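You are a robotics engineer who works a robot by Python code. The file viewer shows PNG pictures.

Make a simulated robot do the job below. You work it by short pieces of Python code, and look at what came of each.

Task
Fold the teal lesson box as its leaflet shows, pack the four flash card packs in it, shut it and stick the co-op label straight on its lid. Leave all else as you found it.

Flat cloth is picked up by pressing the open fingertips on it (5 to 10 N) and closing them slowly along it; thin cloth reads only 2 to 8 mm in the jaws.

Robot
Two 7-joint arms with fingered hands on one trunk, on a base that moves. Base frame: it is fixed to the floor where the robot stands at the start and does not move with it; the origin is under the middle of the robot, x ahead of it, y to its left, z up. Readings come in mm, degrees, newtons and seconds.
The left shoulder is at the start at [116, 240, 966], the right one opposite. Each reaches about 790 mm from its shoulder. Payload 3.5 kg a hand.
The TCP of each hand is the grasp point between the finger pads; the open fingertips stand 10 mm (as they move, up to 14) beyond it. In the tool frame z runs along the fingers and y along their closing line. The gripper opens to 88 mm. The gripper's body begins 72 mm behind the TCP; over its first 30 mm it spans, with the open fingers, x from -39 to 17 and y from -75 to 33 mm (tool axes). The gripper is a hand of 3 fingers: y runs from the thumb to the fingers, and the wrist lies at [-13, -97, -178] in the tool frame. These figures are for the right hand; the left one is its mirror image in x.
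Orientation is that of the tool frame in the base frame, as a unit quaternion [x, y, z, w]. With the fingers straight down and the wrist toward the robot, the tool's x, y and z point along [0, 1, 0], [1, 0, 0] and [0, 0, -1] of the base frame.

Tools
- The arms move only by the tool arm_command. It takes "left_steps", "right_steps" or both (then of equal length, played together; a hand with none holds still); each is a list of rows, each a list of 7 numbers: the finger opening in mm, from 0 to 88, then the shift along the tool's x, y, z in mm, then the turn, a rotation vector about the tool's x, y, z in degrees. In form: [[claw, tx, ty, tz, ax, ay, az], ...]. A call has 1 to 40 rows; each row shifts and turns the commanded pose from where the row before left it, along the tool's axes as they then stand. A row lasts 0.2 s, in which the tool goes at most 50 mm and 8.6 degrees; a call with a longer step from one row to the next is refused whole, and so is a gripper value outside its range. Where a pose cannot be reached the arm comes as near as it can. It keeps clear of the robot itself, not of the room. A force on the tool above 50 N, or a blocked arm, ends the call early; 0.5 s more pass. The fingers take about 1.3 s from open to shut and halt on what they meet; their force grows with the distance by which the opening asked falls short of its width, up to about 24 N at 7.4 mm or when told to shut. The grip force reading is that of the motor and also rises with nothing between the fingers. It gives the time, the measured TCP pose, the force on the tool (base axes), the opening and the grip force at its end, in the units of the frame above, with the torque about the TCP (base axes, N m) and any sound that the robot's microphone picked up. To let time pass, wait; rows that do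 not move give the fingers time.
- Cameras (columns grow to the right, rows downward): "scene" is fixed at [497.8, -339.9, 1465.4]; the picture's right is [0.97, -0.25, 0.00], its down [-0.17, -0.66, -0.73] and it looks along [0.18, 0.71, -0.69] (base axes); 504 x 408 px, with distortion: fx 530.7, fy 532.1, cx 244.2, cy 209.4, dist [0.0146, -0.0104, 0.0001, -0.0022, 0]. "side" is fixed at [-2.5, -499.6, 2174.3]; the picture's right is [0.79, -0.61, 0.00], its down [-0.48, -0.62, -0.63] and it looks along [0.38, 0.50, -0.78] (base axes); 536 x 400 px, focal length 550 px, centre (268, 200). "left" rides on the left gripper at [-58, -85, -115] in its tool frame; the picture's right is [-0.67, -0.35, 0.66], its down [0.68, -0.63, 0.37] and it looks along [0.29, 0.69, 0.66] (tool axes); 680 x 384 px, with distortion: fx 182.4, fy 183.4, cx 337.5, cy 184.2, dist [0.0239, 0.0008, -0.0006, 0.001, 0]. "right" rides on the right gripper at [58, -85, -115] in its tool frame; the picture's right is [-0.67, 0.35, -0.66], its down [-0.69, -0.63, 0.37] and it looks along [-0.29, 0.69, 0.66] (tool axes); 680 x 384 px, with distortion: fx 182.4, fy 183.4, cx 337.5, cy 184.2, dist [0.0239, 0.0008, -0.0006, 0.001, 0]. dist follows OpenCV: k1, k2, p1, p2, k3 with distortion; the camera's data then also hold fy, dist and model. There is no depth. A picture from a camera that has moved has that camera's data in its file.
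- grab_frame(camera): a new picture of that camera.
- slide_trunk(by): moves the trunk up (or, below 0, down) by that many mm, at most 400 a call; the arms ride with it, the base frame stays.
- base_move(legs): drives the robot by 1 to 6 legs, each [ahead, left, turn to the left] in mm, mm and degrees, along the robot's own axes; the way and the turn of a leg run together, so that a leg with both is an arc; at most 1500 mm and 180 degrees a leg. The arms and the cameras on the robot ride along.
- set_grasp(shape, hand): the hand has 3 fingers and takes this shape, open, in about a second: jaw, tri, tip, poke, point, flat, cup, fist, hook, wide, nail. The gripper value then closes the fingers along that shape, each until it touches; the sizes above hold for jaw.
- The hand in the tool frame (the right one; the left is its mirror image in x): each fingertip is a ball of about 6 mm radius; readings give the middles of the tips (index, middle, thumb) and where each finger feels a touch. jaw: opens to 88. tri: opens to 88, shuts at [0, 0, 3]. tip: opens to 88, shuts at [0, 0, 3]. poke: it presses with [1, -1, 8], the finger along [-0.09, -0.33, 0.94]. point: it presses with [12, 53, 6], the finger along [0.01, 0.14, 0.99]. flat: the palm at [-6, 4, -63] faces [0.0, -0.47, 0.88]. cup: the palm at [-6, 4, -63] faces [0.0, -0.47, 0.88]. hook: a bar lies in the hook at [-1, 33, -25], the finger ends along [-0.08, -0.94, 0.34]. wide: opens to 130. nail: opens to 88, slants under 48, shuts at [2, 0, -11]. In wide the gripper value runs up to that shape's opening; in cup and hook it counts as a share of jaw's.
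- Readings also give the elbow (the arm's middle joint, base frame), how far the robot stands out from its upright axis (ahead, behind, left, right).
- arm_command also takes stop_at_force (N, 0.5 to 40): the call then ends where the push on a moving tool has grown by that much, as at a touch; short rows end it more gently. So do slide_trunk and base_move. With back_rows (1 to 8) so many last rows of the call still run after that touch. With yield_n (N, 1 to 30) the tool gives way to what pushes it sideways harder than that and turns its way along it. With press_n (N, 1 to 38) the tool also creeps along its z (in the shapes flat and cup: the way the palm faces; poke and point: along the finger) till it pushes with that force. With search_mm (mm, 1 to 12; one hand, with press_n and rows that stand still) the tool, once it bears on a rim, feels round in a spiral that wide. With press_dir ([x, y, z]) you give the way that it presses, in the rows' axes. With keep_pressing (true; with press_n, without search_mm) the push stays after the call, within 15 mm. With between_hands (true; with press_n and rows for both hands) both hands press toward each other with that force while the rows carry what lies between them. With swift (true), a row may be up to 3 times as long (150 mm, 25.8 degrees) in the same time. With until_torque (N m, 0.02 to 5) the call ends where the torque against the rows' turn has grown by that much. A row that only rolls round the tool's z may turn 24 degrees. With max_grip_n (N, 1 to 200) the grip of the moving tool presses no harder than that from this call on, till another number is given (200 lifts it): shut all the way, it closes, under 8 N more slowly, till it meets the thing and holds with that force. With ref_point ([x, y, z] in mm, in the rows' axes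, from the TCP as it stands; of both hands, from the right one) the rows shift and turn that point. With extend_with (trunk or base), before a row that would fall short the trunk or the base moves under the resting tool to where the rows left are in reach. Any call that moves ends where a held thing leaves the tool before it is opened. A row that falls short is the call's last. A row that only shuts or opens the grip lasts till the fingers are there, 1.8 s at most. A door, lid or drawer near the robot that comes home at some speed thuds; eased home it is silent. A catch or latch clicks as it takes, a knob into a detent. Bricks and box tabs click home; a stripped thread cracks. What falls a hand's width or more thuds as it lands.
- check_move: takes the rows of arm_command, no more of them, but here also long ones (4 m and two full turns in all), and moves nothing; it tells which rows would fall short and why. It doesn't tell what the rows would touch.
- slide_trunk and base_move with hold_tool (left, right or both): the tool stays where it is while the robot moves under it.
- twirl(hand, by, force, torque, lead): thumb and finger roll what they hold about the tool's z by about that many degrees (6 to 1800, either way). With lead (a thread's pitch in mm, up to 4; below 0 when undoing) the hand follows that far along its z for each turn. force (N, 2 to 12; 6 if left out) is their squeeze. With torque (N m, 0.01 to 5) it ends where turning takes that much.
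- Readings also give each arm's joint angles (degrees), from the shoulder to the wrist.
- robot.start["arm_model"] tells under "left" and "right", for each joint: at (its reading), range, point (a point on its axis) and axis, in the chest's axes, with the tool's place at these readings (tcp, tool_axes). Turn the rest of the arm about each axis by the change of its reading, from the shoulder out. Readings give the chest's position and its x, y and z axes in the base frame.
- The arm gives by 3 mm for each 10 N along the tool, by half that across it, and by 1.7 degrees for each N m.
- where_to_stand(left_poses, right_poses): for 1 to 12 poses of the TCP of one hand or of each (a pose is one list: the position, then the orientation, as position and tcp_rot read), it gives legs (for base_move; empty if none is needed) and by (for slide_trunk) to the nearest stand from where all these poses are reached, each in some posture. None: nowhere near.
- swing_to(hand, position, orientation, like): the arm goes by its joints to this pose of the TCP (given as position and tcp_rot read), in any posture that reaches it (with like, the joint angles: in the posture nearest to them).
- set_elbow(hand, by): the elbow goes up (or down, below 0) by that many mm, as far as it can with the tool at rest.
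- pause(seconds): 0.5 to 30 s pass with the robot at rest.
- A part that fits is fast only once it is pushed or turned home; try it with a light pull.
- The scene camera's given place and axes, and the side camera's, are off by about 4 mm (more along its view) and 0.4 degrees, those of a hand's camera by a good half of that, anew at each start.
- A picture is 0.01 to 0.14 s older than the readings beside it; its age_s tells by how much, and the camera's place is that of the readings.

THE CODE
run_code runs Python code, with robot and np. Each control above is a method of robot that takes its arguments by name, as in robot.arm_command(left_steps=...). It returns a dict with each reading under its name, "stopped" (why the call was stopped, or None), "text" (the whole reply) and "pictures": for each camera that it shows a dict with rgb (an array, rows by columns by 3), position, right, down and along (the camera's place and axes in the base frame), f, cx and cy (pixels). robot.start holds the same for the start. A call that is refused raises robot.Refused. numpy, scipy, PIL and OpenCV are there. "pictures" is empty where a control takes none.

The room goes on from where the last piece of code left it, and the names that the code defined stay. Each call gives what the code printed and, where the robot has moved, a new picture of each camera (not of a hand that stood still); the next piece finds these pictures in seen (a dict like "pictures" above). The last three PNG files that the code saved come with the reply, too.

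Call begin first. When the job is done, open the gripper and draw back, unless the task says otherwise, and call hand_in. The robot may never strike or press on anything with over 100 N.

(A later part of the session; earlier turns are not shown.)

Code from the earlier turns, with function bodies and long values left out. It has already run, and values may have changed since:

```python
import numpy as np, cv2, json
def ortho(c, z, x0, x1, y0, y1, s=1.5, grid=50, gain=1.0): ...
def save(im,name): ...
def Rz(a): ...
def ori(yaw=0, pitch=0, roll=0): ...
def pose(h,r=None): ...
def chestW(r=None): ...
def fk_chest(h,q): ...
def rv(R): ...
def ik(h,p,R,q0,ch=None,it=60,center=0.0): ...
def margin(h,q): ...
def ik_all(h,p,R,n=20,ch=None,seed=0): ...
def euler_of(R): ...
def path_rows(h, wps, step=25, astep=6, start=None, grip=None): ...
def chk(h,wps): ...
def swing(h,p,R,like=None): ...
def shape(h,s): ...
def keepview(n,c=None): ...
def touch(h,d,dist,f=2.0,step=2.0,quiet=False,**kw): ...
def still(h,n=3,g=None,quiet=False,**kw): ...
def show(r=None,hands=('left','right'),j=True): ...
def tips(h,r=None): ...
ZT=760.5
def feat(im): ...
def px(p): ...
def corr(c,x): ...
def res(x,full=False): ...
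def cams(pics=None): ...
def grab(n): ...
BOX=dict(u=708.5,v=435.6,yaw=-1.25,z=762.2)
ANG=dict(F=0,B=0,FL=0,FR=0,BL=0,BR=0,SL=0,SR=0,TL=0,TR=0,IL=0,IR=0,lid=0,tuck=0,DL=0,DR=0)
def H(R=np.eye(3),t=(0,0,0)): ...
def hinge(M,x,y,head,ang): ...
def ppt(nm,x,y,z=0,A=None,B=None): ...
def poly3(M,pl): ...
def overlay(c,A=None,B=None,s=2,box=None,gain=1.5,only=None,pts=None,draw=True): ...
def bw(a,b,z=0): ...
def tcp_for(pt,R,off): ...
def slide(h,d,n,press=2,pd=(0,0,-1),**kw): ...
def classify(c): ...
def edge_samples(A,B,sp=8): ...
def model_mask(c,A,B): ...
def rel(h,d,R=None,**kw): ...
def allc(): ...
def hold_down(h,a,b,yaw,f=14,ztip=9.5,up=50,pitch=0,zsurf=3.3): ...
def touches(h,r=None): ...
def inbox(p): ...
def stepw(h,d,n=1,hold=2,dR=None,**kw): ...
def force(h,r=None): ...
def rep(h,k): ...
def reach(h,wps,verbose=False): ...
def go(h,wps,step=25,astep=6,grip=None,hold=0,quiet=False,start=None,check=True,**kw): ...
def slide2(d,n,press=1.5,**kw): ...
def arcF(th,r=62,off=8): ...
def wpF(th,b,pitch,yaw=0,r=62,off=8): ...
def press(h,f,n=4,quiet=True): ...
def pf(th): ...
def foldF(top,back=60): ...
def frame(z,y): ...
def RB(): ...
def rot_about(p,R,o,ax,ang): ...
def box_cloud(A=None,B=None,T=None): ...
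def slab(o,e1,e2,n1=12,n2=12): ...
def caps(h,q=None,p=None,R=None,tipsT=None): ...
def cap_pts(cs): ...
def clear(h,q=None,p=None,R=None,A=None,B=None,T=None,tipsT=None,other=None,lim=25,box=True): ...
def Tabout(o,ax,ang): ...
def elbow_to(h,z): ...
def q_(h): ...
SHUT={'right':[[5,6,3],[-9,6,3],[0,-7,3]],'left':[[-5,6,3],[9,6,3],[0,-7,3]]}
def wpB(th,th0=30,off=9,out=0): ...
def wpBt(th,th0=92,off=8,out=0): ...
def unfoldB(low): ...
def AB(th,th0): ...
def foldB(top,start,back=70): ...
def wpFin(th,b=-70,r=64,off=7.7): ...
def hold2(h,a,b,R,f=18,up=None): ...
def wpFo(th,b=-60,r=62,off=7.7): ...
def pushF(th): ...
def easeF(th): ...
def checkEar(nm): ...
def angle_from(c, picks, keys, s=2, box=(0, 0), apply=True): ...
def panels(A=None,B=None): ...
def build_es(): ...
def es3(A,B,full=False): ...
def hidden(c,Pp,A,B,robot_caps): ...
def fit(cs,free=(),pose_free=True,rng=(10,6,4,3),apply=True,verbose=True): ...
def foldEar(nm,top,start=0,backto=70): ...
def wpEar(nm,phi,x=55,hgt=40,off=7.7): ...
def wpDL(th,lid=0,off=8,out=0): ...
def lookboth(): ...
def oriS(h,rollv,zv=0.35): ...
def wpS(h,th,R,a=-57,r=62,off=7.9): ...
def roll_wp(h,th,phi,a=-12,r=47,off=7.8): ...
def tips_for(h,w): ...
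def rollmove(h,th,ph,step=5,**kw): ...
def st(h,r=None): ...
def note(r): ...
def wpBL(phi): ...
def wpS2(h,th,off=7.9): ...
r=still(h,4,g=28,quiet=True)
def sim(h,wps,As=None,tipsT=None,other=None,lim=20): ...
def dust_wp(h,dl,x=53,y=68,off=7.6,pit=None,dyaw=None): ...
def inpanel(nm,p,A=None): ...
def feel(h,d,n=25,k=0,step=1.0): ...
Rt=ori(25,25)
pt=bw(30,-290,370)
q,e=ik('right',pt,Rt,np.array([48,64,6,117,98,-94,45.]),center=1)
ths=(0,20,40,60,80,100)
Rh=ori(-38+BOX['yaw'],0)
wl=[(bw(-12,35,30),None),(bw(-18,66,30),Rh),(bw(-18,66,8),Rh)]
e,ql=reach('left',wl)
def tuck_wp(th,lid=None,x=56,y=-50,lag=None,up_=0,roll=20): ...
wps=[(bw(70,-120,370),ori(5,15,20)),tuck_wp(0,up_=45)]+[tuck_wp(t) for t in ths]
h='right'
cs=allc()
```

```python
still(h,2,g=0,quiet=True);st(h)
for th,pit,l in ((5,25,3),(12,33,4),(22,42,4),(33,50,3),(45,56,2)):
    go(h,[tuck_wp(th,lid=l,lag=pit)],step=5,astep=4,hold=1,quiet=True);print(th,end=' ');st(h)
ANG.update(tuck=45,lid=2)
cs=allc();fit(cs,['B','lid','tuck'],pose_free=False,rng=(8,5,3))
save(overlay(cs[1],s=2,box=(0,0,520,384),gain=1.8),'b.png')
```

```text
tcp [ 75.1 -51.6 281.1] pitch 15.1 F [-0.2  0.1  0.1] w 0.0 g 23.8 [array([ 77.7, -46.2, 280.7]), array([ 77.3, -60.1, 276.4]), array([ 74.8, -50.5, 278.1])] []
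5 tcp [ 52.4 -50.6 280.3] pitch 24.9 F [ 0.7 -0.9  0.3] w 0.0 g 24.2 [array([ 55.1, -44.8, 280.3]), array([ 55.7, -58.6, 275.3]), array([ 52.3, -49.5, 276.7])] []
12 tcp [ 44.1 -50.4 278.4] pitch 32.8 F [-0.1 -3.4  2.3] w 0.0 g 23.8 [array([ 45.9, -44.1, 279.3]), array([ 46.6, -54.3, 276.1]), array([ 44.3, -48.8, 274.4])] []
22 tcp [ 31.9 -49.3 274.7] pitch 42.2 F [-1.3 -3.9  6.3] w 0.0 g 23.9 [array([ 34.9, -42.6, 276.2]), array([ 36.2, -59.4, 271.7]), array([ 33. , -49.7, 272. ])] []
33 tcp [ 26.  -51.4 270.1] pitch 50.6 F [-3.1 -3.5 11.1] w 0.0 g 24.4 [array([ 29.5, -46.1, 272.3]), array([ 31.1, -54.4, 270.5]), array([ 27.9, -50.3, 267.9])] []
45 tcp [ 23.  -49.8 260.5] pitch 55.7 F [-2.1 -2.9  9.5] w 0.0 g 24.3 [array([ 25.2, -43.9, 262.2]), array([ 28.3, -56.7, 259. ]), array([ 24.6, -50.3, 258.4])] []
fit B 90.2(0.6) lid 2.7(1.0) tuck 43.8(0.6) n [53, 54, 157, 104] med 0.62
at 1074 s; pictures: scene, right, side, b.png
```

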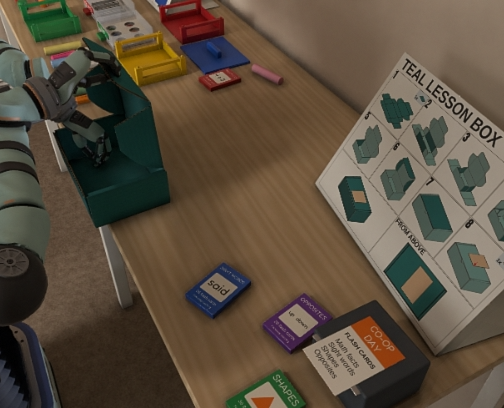

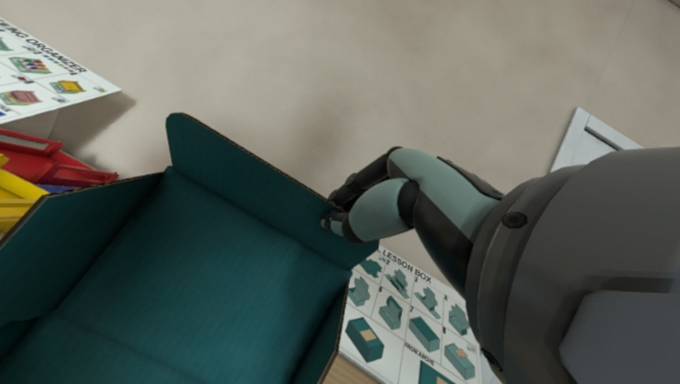

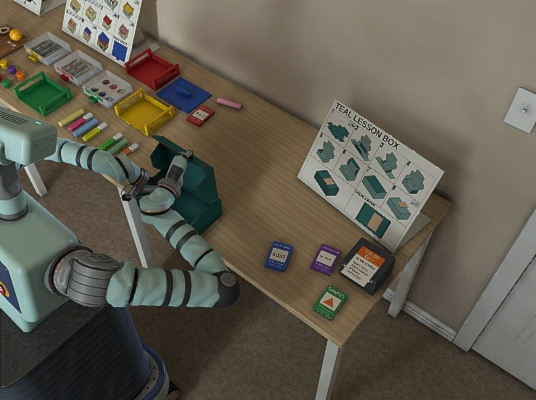

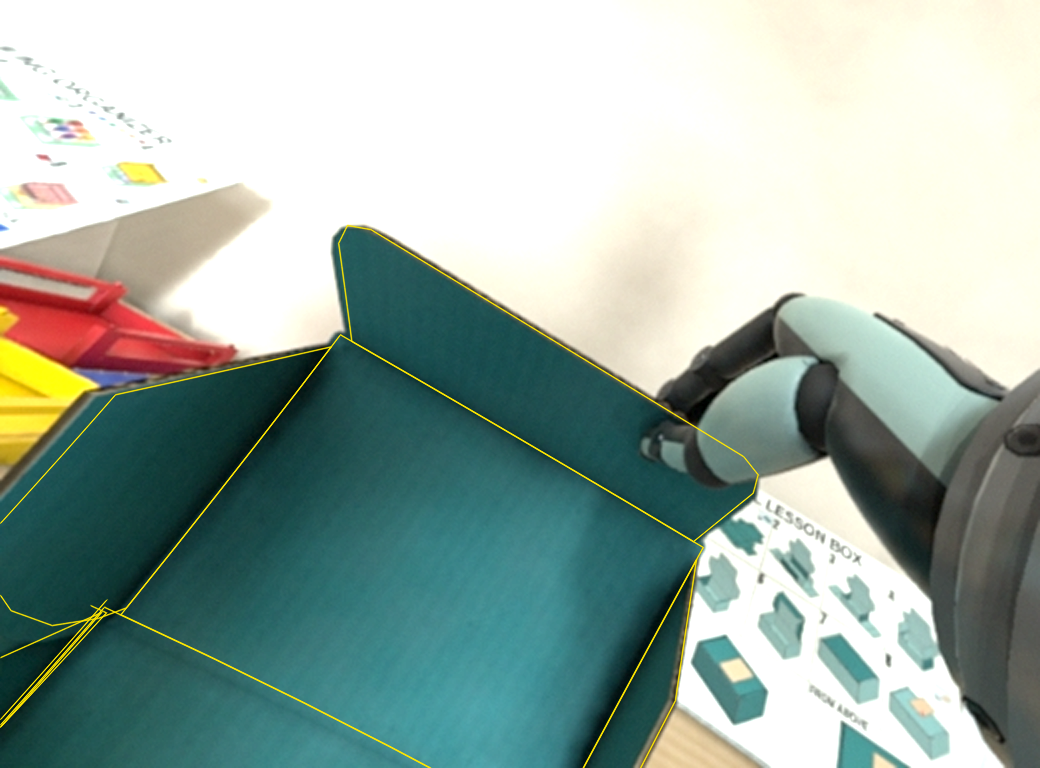

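```python
for th,pit,l in ((58,61,2),(72,67,2),(86,74,2),(98,80,2)):
    go(h,[tuck_wp(th,lid=l,lag=pit)],step=5,astep=4,hold=1,quiet=True);print(th,end=' ');st(h)
ANG.update(tuck=98,lid=2)
cs=allc();fit(cs,['B','lid','tuck'],pose_free=False,rng=(8,5,3))
save(overlay(cs[1],s=2,box=(0,0,520,384),gain=1.8),'b.png');save(overlay(cs[2],s=4,box=(30,0,230,240),gain=1.8),'a.png')
```

```text
58 tcp [ 16.6 -49.9 249.7] pitch 61.3 F [-2.  -5.2  6.7] w 0.0 g 24.4 [array([ 18.6, -43.6, 250.2]), array([ 22.1, -56.7, 248.8]), array([ 18. , -50. , 247.3])] []
72 tcp [ 10.4 -50.  237.9] pitch 67.0 F [-2.  -2.   5.2] w 0.0 g 24.6 [array([ 12.1, -44.1, 238.2]), array([ 17.8, -58.2, 236.2]), array([ 11.9, -48.8, 235.4])] []
86 tcp [ 10.6 -51.2 225.8] pitch 73.9 F [-1.3 -2.3  6.6] w 0.0 g 23.5 [array([ 11.2, -45.2, 225.5]), array([ 21.4, -60.2, 226.1]), array([ 11.4, -50.6, 222.6])] []
98 tcp [  8.5 -49.4 211.9] pitch 80.6 F [-1.9 -3.1  9.1] w 0.0 g 24.0 [array([  9.9, -44.6, 212.4]), array([ 19.6, -54.7, 214.1]), array([  4.3, -52.3, 207.5])] []
fit B 90.3(0.5) lid 2.6(0.9) tuck 97.4(0.4) n [51, 45, 157, 183] med 0.59
at 1079 s; pictures: scene, right, side, b.png, a.png
```

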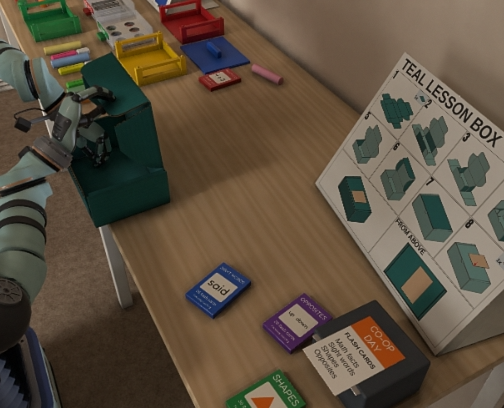

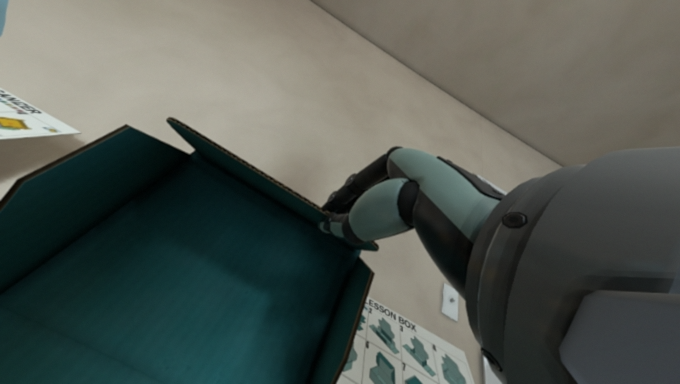

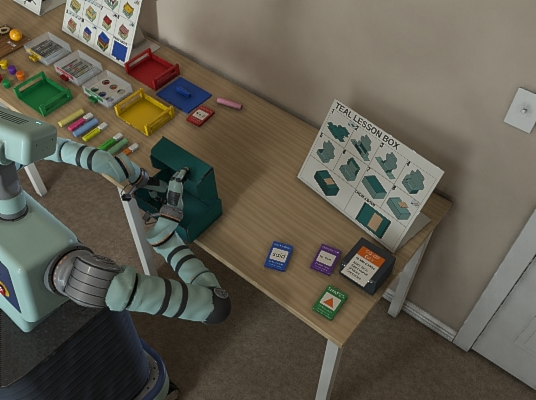

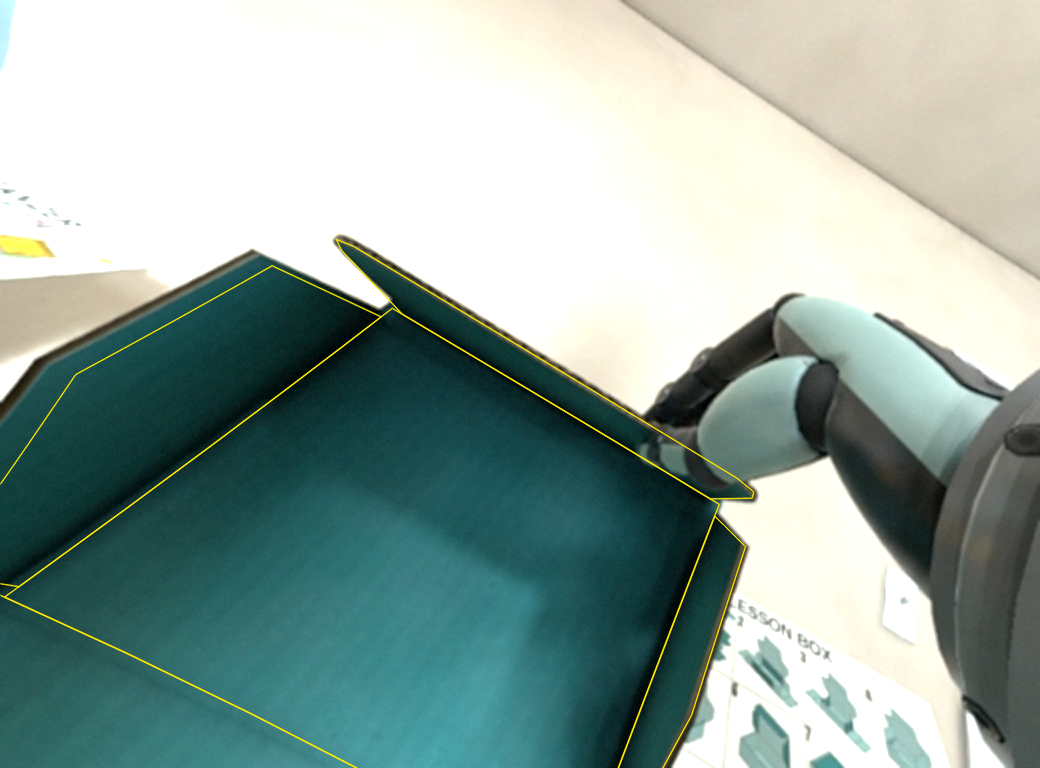

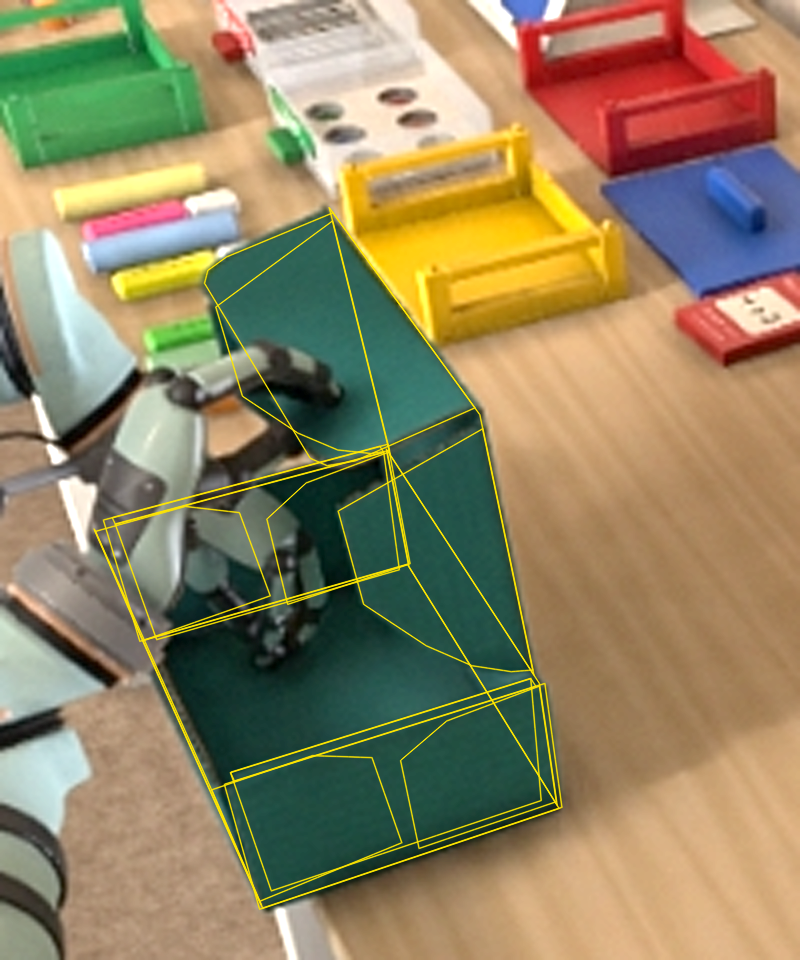

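```python
for th,pit,l in ((85,75,1),(72,68,0),(64,62,0)):
    go(h,[tuck_wp(th,lid=l,lag=pit)],step=5,astep=4,hold=1,quiet=True);print(th,end=' ');st(h)
still(h,2,g=30,quiet=True);st(h)
go(h,[tuck_wp(64,lid=0,lag=62,up_=55)],step=10,quiet=True,hold=2)
ANG.update(tuck=64,lid=0)
cs=allc();fit(cs,['B','lid','tuck','DL','DR'],pose_free=True,rng=(8,5,3))
save(overlay(cs[1],s=2,box=(0,0,520,384),gain=1.8),'b.png');save(overlay(cs[2],s=4,box=(30,0,230,240),gain=1.8),'a.png')
```

```text
85 tcp [ 12.5 -49.4 224. ] pitch 74.4 F [-0.7 -1.3  3.4] w 0.0 g 24.3 [array([ 14.8, -44.4, 224.1]), array([ 19.5, -54.6, 224.1]), array([ 13.8, -48.5, 221. ])] []
72 tcp [ 17.5 -48.9 238.1] pitch 67.9 F [-0.3 -1.7  0.7] w 0.0 g 24.3 [array([ 19.8, -44. , 237.6]), array([ 23.4, -55.5, 237.2]), array([ 18.1, -47.1, 235.1])] []
64 tcp [ 20.2 -49.9 248. ] pitch 61.6 F [-0.2  2.2  0.4] w 0.0 g 24.4 [array([ 21.3, -44.9, 248.1]), array([ 26.3, -56.8, 246.6]), array([ 20.5, -48.6, 244.8])] []
tcp [ 20.3 -50.3 247.7] pitch 61.7 F [-0.3  0.3  0.5] w 29.7 g 0.0 [None, None, None] []
fit u 551.1(0.2) v 433.8(0.3) yaw 1.7(0.1) B 89.4(0.5) lid 0.9(0.9) tuck 64.1(0.4) DL 95.8(0.4) DR 97.9(0.4) n [69, 75, 208, 169] med 0.43
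at 1085 s; pictures: scene, right, side, b.png, a.png
```

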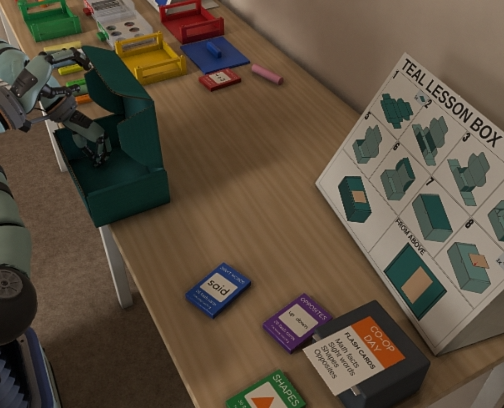

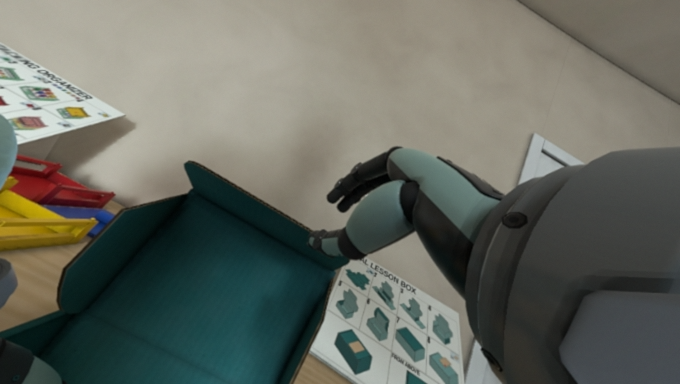

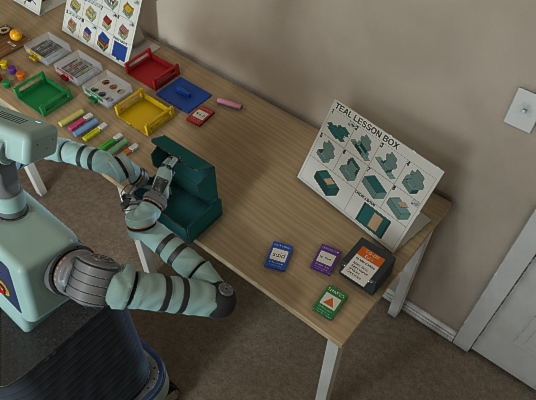

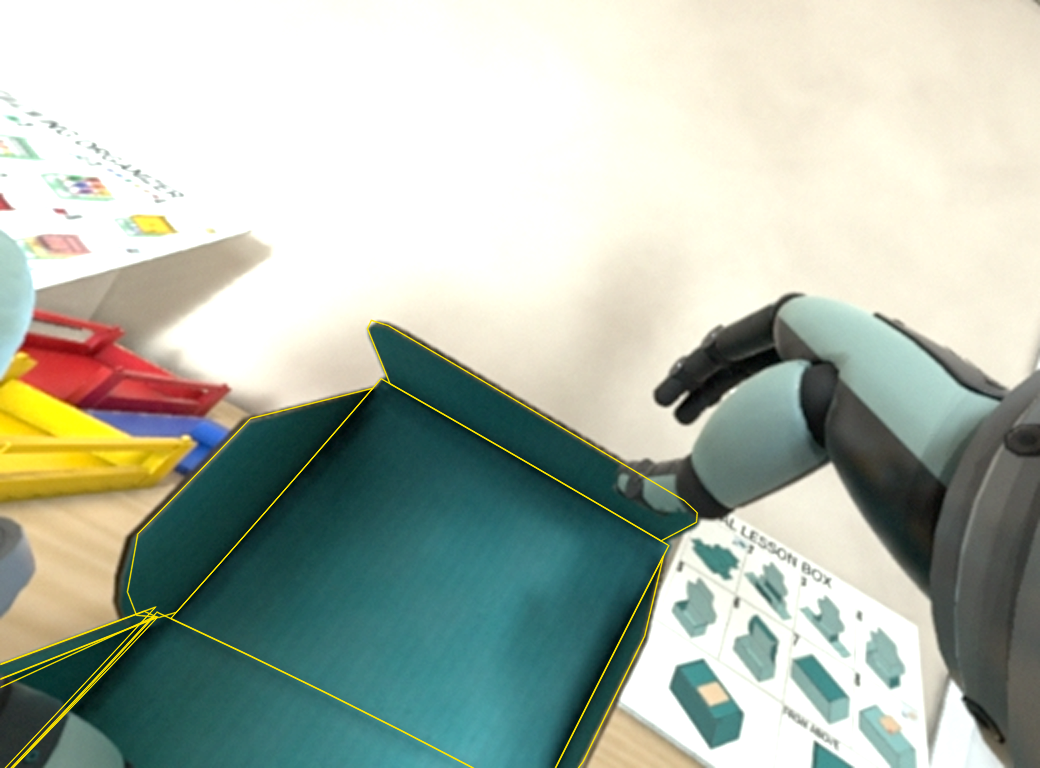

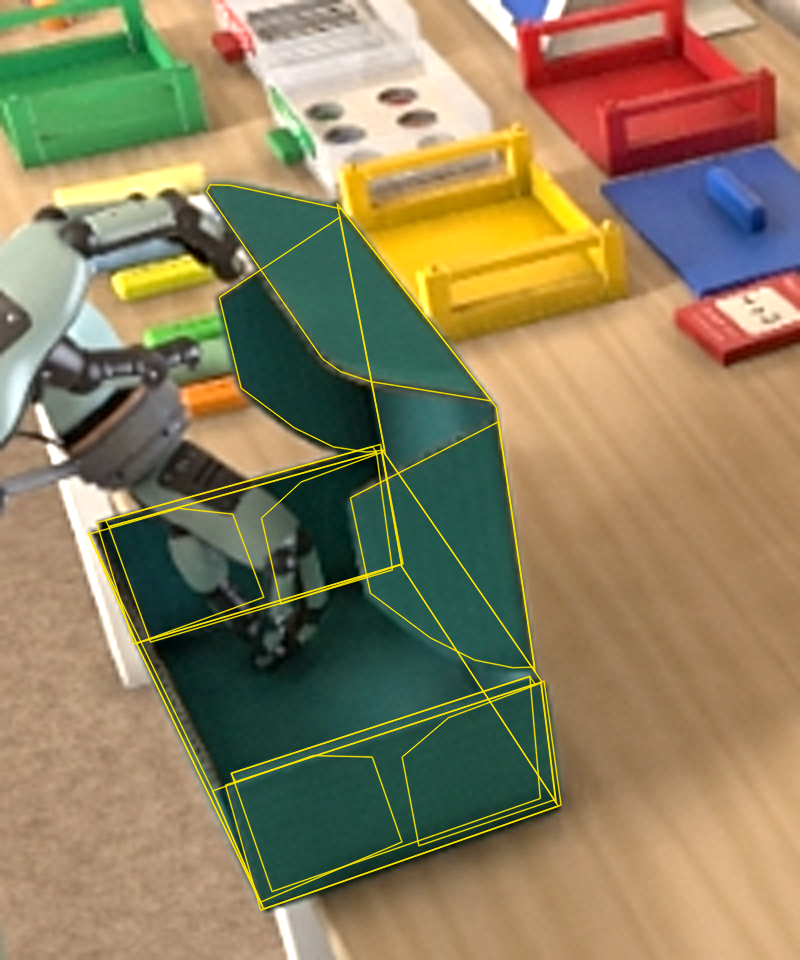

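```python
wl=[(bw(-30,55,110),Rh),(bw(-60,200,200),ori(-30,15)),(bw(-20,280,260),ori(-25,25))]
wr=[(bw(-50,-130,260),ori(10,40,10))]
sim('right',wr,None,None,lim=30,other=caps('left',q_('left'),*pose('left')))
sim('left',wl,None,SHUT['left'],lim=30)
Rp=ori(BOX['yaw'],3,10)
wr2=[(bw(-78,-45,130),Rp),(bw(-78,-45,52),Rp),(bw(-78+125,-45-120,52),Rp)]
sim('right',wr+wr2,None,None,lim=20)
```

```text
0 2/2 [ -50. -130.  260.] q [ 29  11   0 142  46 -97  43] e 32.5 {}
0 1/3 [-22.  59.  44.] q [ 58  43 -59 112  61 -77  63] e 0.0 {'palm': ('DL', 27), 'thumb': ('IL', 17)}
0 3/3 [-30.  55. 110.] q [ 66  46 -57 118  71 -85  69] e 0.0 {}
1 2/5 [-42. 113. 146.] q [ 61  60 -51 130  70 -81  71] e 0.0 {'palm': ('DL', 20), 'fing': ('DL', 16)}
1 5/5 [-60. 200. 200.] q [ 40  79 -25 141  71 -68  64] e 0.0 {}
2 1/3 [-47. 227. 220.] q [ 33  85 -18 139  71 -59  60] e 0.0 {}
2 3/3 [-20. 280. 260.] q [ 16  95   0 133  72 -41  52] e 0.0 {}
0 2/2 [ -50. -130.  260.] q [ 29  11   0 142  46 -97  43] e 32.5 {}
1 2/5 [-61. -96. 208.] q [  26  -21   -1  142   31 -117   31] e 14.9 {}
1 5/5 [-78. -45. 130.] q [  26  -10  -18  133   40 -138   71] e 0.0 {}
2 2/2 [-78. -45.  52.] q [  21    9  -28  127   34 -114   75] e 0.0 {'fing': ('F', 13), 'thumb': ('F', 13)}
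3 2/5 [-28. -93.  52.] q [  26   17  -21  121   43 -107   71] e 0.0 {'palm': ('DR', 2), 'fing': ('TR', -6), 'thumb': ('IR', -4)}
3 5/5 [  47. -165.   52.] q [ 34  28 -15 106  52 -93  61] e 0.0 {}
at 1085 s; pictures: none, as the robot has not moved
```

```python
go('right',[(bw(-25,-130,300),ori(10,45,15)),(bw(0,-230,280),ori(15,25,10))],quiet=True)
go('left',[(bw(-32,55,110),Rh),(bw(-50,130,160),ori(-35,5)),(bw(-35,210,215),ori(-30,15)),(bw(10,290,260),ori(-25,20))],quiet=True)
r=note(robot.slide_trunk(by=50));show(r,('left','right'));print(chestW()[0])
cs=allc();fit(cs,['F','B','lid','tuck','DL','DR'],pose_free=True,rng=(6,4,3))
Rp=ori(BOX['yaw'],0,5)
wr2=[(bw(-55,-150,190),ori(5,10,5)),(bw(-78,-45,120),Rp),(bw(-78,-45,52),Rp)]
sim('right',wr2,None,None,lim=20)
```

```text
[ 529.9  303.1 1060.5] q [ 33  23   0 142  50 -89  52] err 10.7 elbow [265.7 107.3 863. ] wrist [ 366.4  211.1 1111.3]
    [ 557.7  203.9 1040.5] q [ 36  46  10 128  84 -98  54] err 0.0 elbow [267.3   6.7 936.5] wrist [ 413.5  120.4 1156.3]
Traceback (most recent call last):
  File "code132", line 1, in <module>
    go('right',[(bw(-25,-130,300),ori(10,45,15)),(bw(0,-230,280),ori(15,25,10))],quiet=True)
    ~~^^^^^^^^^^^^^^^^^^^^^^^^^^^^^^^^^^^^^^^^^^^^^^^^^^^^^^^^^^^^^^^^^^^^^^^^^^^^^^^^^^^^^^
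  File "code30", line 17, in go
    if e>3 or q[3]<20: reach(h,wps,True);raise RuntimeError('unreachable %.1f'%e)
                                         ^^^^^^^^^^^^^^^^^^^^^^^^^^^^^^^^^^^^^^^^
RuntimeError: unreachable 10.7
at 1085 s; pictures: none, as the robot has not moved
```

```python
print(inbox(pose('right')[0]),q_('right'))
w1=[(bw(-22,-60,310),ori(0,35,8)),(bw(-5,-130,330),ori(5,15,0)),(bw(20,-230,300),ori(15,15,0))]
sim('right',w1,None,None,lim=30,other=caps('left',q_('left'),*pose('left')))
```

```text
[-28.8 -50.2 270.7] [ 50.7  49.9 -56.4 142.7  -7.3 -88.5 113.2]
0 2/2 [-22. -60. 310.] q [  46  -11  -12  138   22 -125   54] e 0.0 {}
1 2/2 [  -5. -130.  330.] q [  67  -17   17  126   46 -162   54] e 14.2 {}
2 1/3 [   3. -163.  320.] q [  73  -21   32  127   45 -162   39] e 2.1 {}
2 3/3 [  20. -230.  300.] q [  85  -20   60  123   40 -156   10] e 0.0 {}
at 1085 s; pictures: none, as the robot has not moved
```

```python
w1=[(bw(-20,-55,315),ori(0,35,12)),(bw(0,-130,340),ori(8,15,10)),(bw(30,-230,320),ori(20,15,5))]
chk('right',w1)
```

```text
every row is in reach
right fingertips at the last pose, as now bent (base frame): [[545.0, 337.0, 1084.0], [554.0, 326.0, 1083.0], [514.0, 311.0, 1072.0]]
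at 1085 s; pictures: scene, side
```

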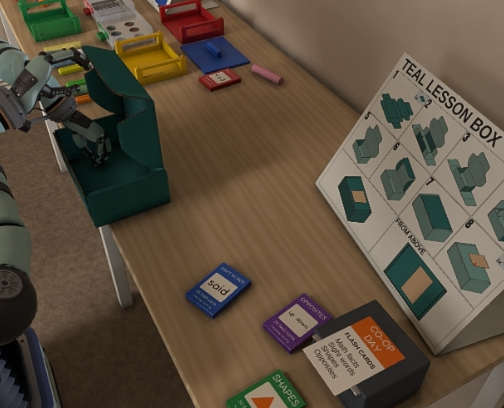

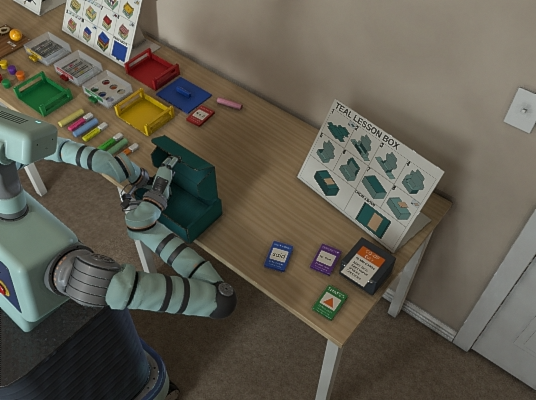

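```python
go('right',w1,check=False)
go('left',[(bw(-32,55,110),Rh),(bw(-50,130,160),ori(-35,5)),(bw(-35,210,215),ori(-30,15)),(bw(10,290,260),ori(-25,20))])
r=note(robot.slide_trunk(by=50));show(r,('left','right'));print(chestW()[0])
cs=allc();fit(cs,['F','B','lid','tuck','DL','DR'],pose_free=True,rng=(6,4,3))
Rp=ori(BOX['yaw'],0,5)
wr2=[(bw(-55,-170,190),ori(5,10,5)),(bw(-78,-45,120),Rp),(bw(-78,-45,52),Rp)]
sim('right',wr2,None,None,lim=20)
```

```text
R [ 586.2  204.1 1081. ] ypr [19.8 15.3  5.1] F [0.6 0.4 0.4] w 29.8 g 0.1 q [  55   35   14  116  100 -136   62]
L [ 553.7  724.6 1013.7] ypr [-25.   19.7   0.1] F [ 0.   0.5 -0.9] w 0.0 g 23.8 q [ 40  99 -25 127  82 -41  45]
L [ 554.4  725.1 1061.8] ypr [-24.9  20.   -0. ] F [ 0.1 -0.5 -0.2] w 0.0 g 24.2 q [ 42  92 -29 123  82 -44  43]
R [ 590.5  205.7 1131.3] ypr [20.1 15.2  5. ] F [-0.5  0.  -1.1] w 30.2 g 0.0 q [ 56  72 -20 112  96 -82  52]
[  58.3  446.8 1165. ]
fit u 552.5(0.2) v 434.3(0.2) yaw 1.5(0.1) F 85.7(0.2) B 90.1(0.4) lid 0.0(0.6) tuck 64.3(0.5) DL 95.8(0.5) DR 98.2(0.6) n [150, 167, 203, 167] med 0.51
0 3/6 [ -11. -200.  280.] q [ 48  71 -28 127  78 -82  74] e 0.0 {}
0 6/6 [ -55. -170.  190.] q [ 41  63 -38 135  60 -93  95] e 0.0 {}
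1 2/4 [ -66. -108.  155.] q [  46   49  -47  131   60 -107  106] e 0.0 {}
1 4/4 [-78. -45. 120.] q [  49   36  -54  124   61 -116  115] e 0.0 {}
2 2/2 [-78. -45.  52.] q [  42   34  -58  117   46 -103  107] e 0.0 {'fing': ('F', 13), 'thumb': ('F', 14)}
at 1095 s; pictures: scene, right, left, side
```

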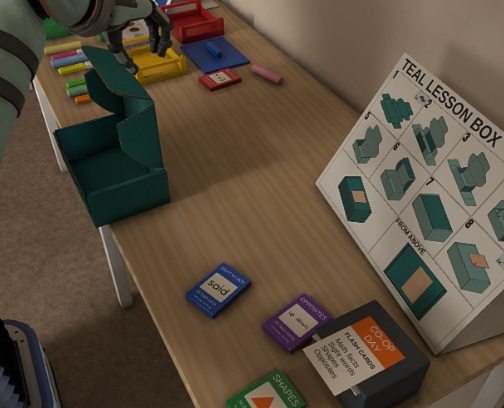

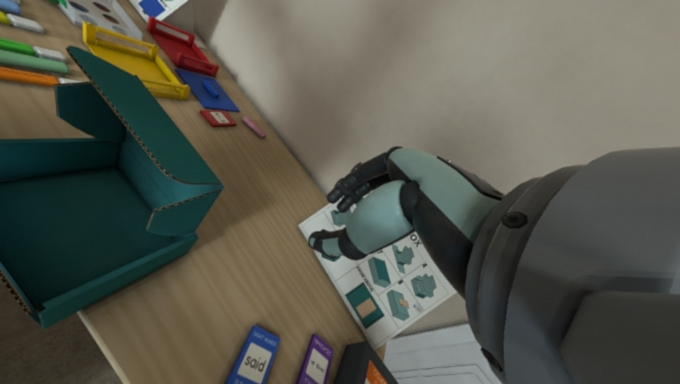

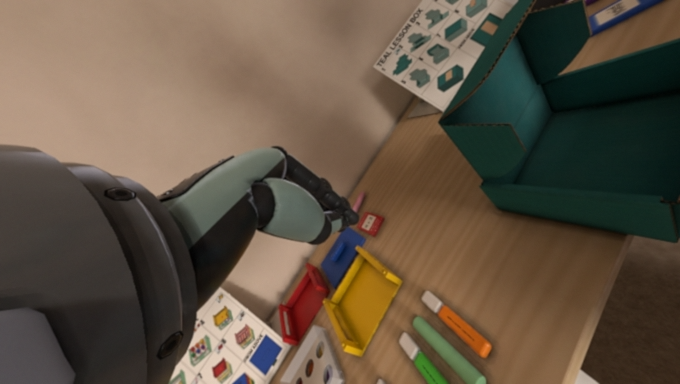

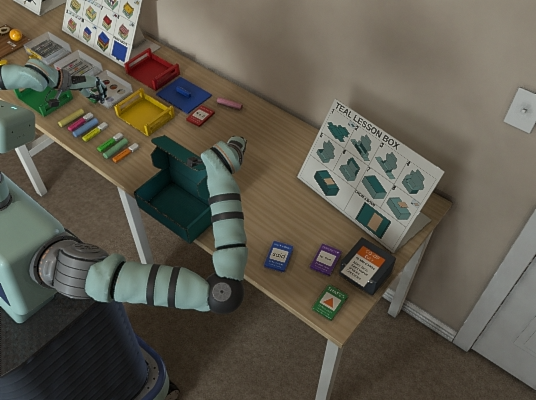

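```python
h='right'
Rp=ori(BOX['yaw'],0,8)
go(h,[(bw(-45,-190,200),ori(8,8,5)),(bw(-70,-100,140),Rp),(bw(-78,-15,120),Rp)],quiet=True)
go(h,[(bw(-78,-15,52),Rp)],step=12,hold=2,quiet=True);st(h)
still(h,2,g=0,quiet=True);st(h)
p,R=pose(h)
go(h,[(p+[30,-10,1],R)],step=6,hold=1,quiet=True);st(h)
```

```text
tcp [-79.8 -13.2  52.5] pitch -0.1 F [0.2 0.1 0.1] w 30.2 g 0.1 [None, None, None] []
tcp [-80.  -13.3  52.7] pitch 0.0 F [0.2 0.2 0.1] w 0.0 g 24.0 [array([-76.9,  -7.5,  50.6]), array([-77. , -21.7,  48.4]), array([-79.9, -13.3,  51.4])] []
tcp [-50.1 -23.2  53.5] pitch -0.1 F [-0.5  0.1 -0.7] w 0.0 g 24.1 [array([-48.1, -19.1,  51.1]), array([-47.8, -31.6,  49.3]), array([-50.4, -23.2,  52.2])] []
at 1104 s; pictures: scene, right, side
```

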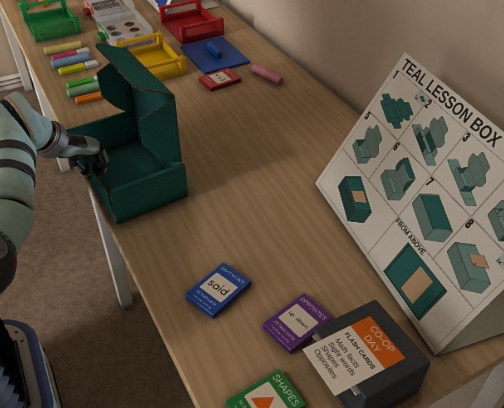

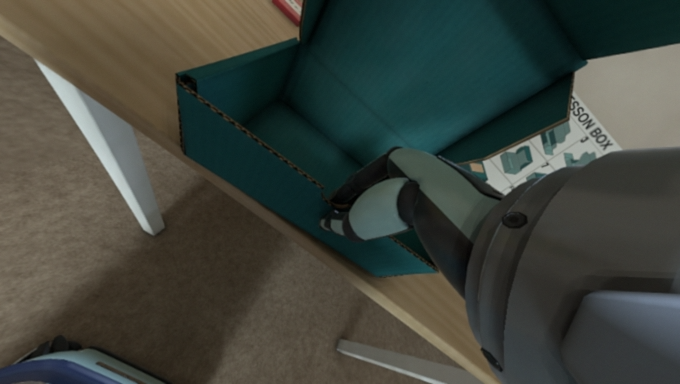

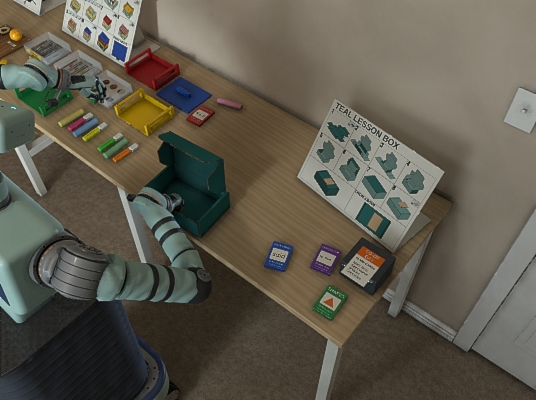

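```python
go(h,[(p+[122,-110,0.5],Rz(-1.5)@R)],step=8,hold=2,quiet=True);st(h)
still(h,2,g=25,quiet=True)
rel(h,(-3,0,80),quiet=True,hold=2)
BOX['u']+=122;BOX['v']-=110;BOX['yaw']=0
cs=allc();fit(cs,['F','B','lid','tuck','DL','DR'],pose_free=True,rng=(12,8,5,3))
save(overlay(cs[2],s=3,box=(60,0,330,280),gain=1.6),'a.png')
```

```text
tcp [  39.6 -128.    53.1] pitch -0.2 F [0.1 0.1 0.2] w 0.0 g 23.9 [array([  41.5, -123.4,   50.3]), array([  43.6, -137.8,   48. ]), array([  40.1, -127.8,   51.4])] []
fit u 673.7(0.2) v 328.4(0.2) yaw 6.8(0.1) F 85.8(0.2) B 90.2(0.5) lid 0.1(0.9) tuck 62.7(0.4) DL 95.9(0.3) DR 97.2(0.9) n [198, 145, 250, 180] med 0.45
at 1111 s; pictures: scene, right, side, a.png
```

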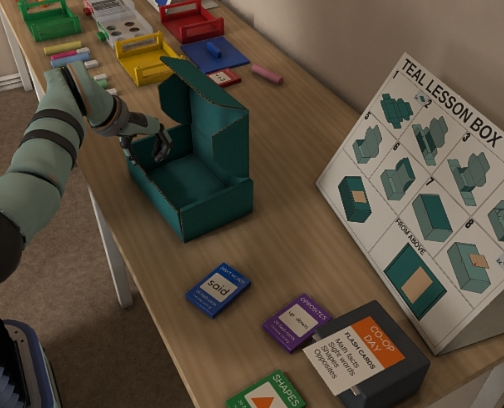

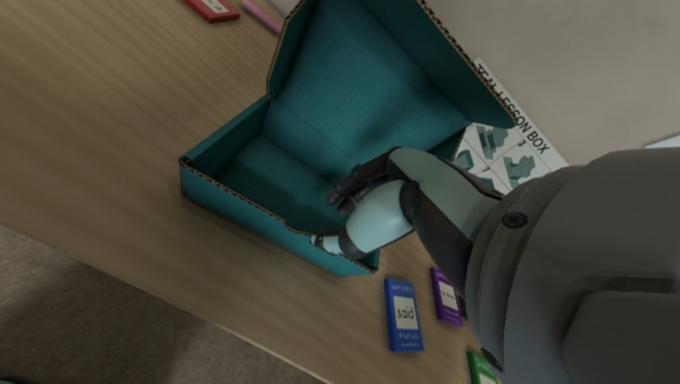

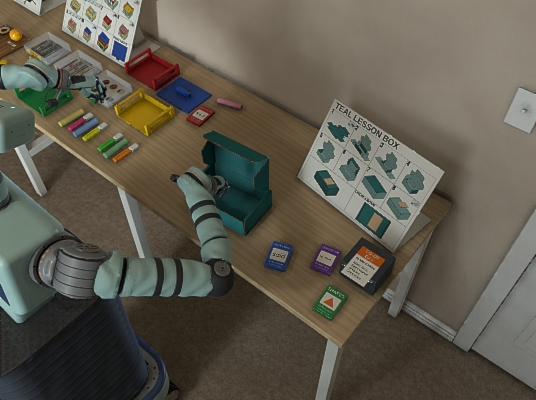

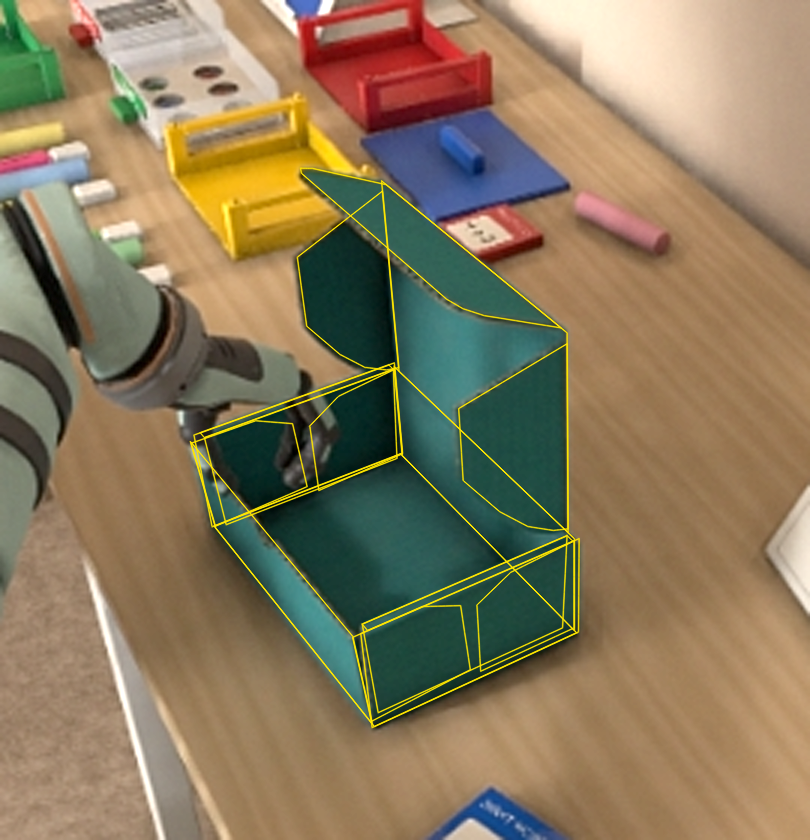

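```python
ub,vb=RB()[:,0],RB()[:,1]
go('right',[(np.array([560,150,ZT+190.]),ori(10,0)),(np.array([620,-40,ZT+170.]),ori(15,-10))],grip=88,quiet=True,hold=2)
cs=allc()
im=np.hstack([ortho(cs[2],ZT+15,520,860,-220,160,s=2,gain=1.3),ortho(cs[1],ZT+15,520,860,-220,160,s=2,gain=1.3)])
save(im,'a.png');save(overlay(cs[1],s=2,draw=False,gain=1.4),'b.png');save(overlay(cs[2],s=4,box=(170,240,450,408),draw=False,gain=1.3),'c.png')
```

```text
at 1116 s; pictures: scene, right, side, a.png, b.png, c.png
```

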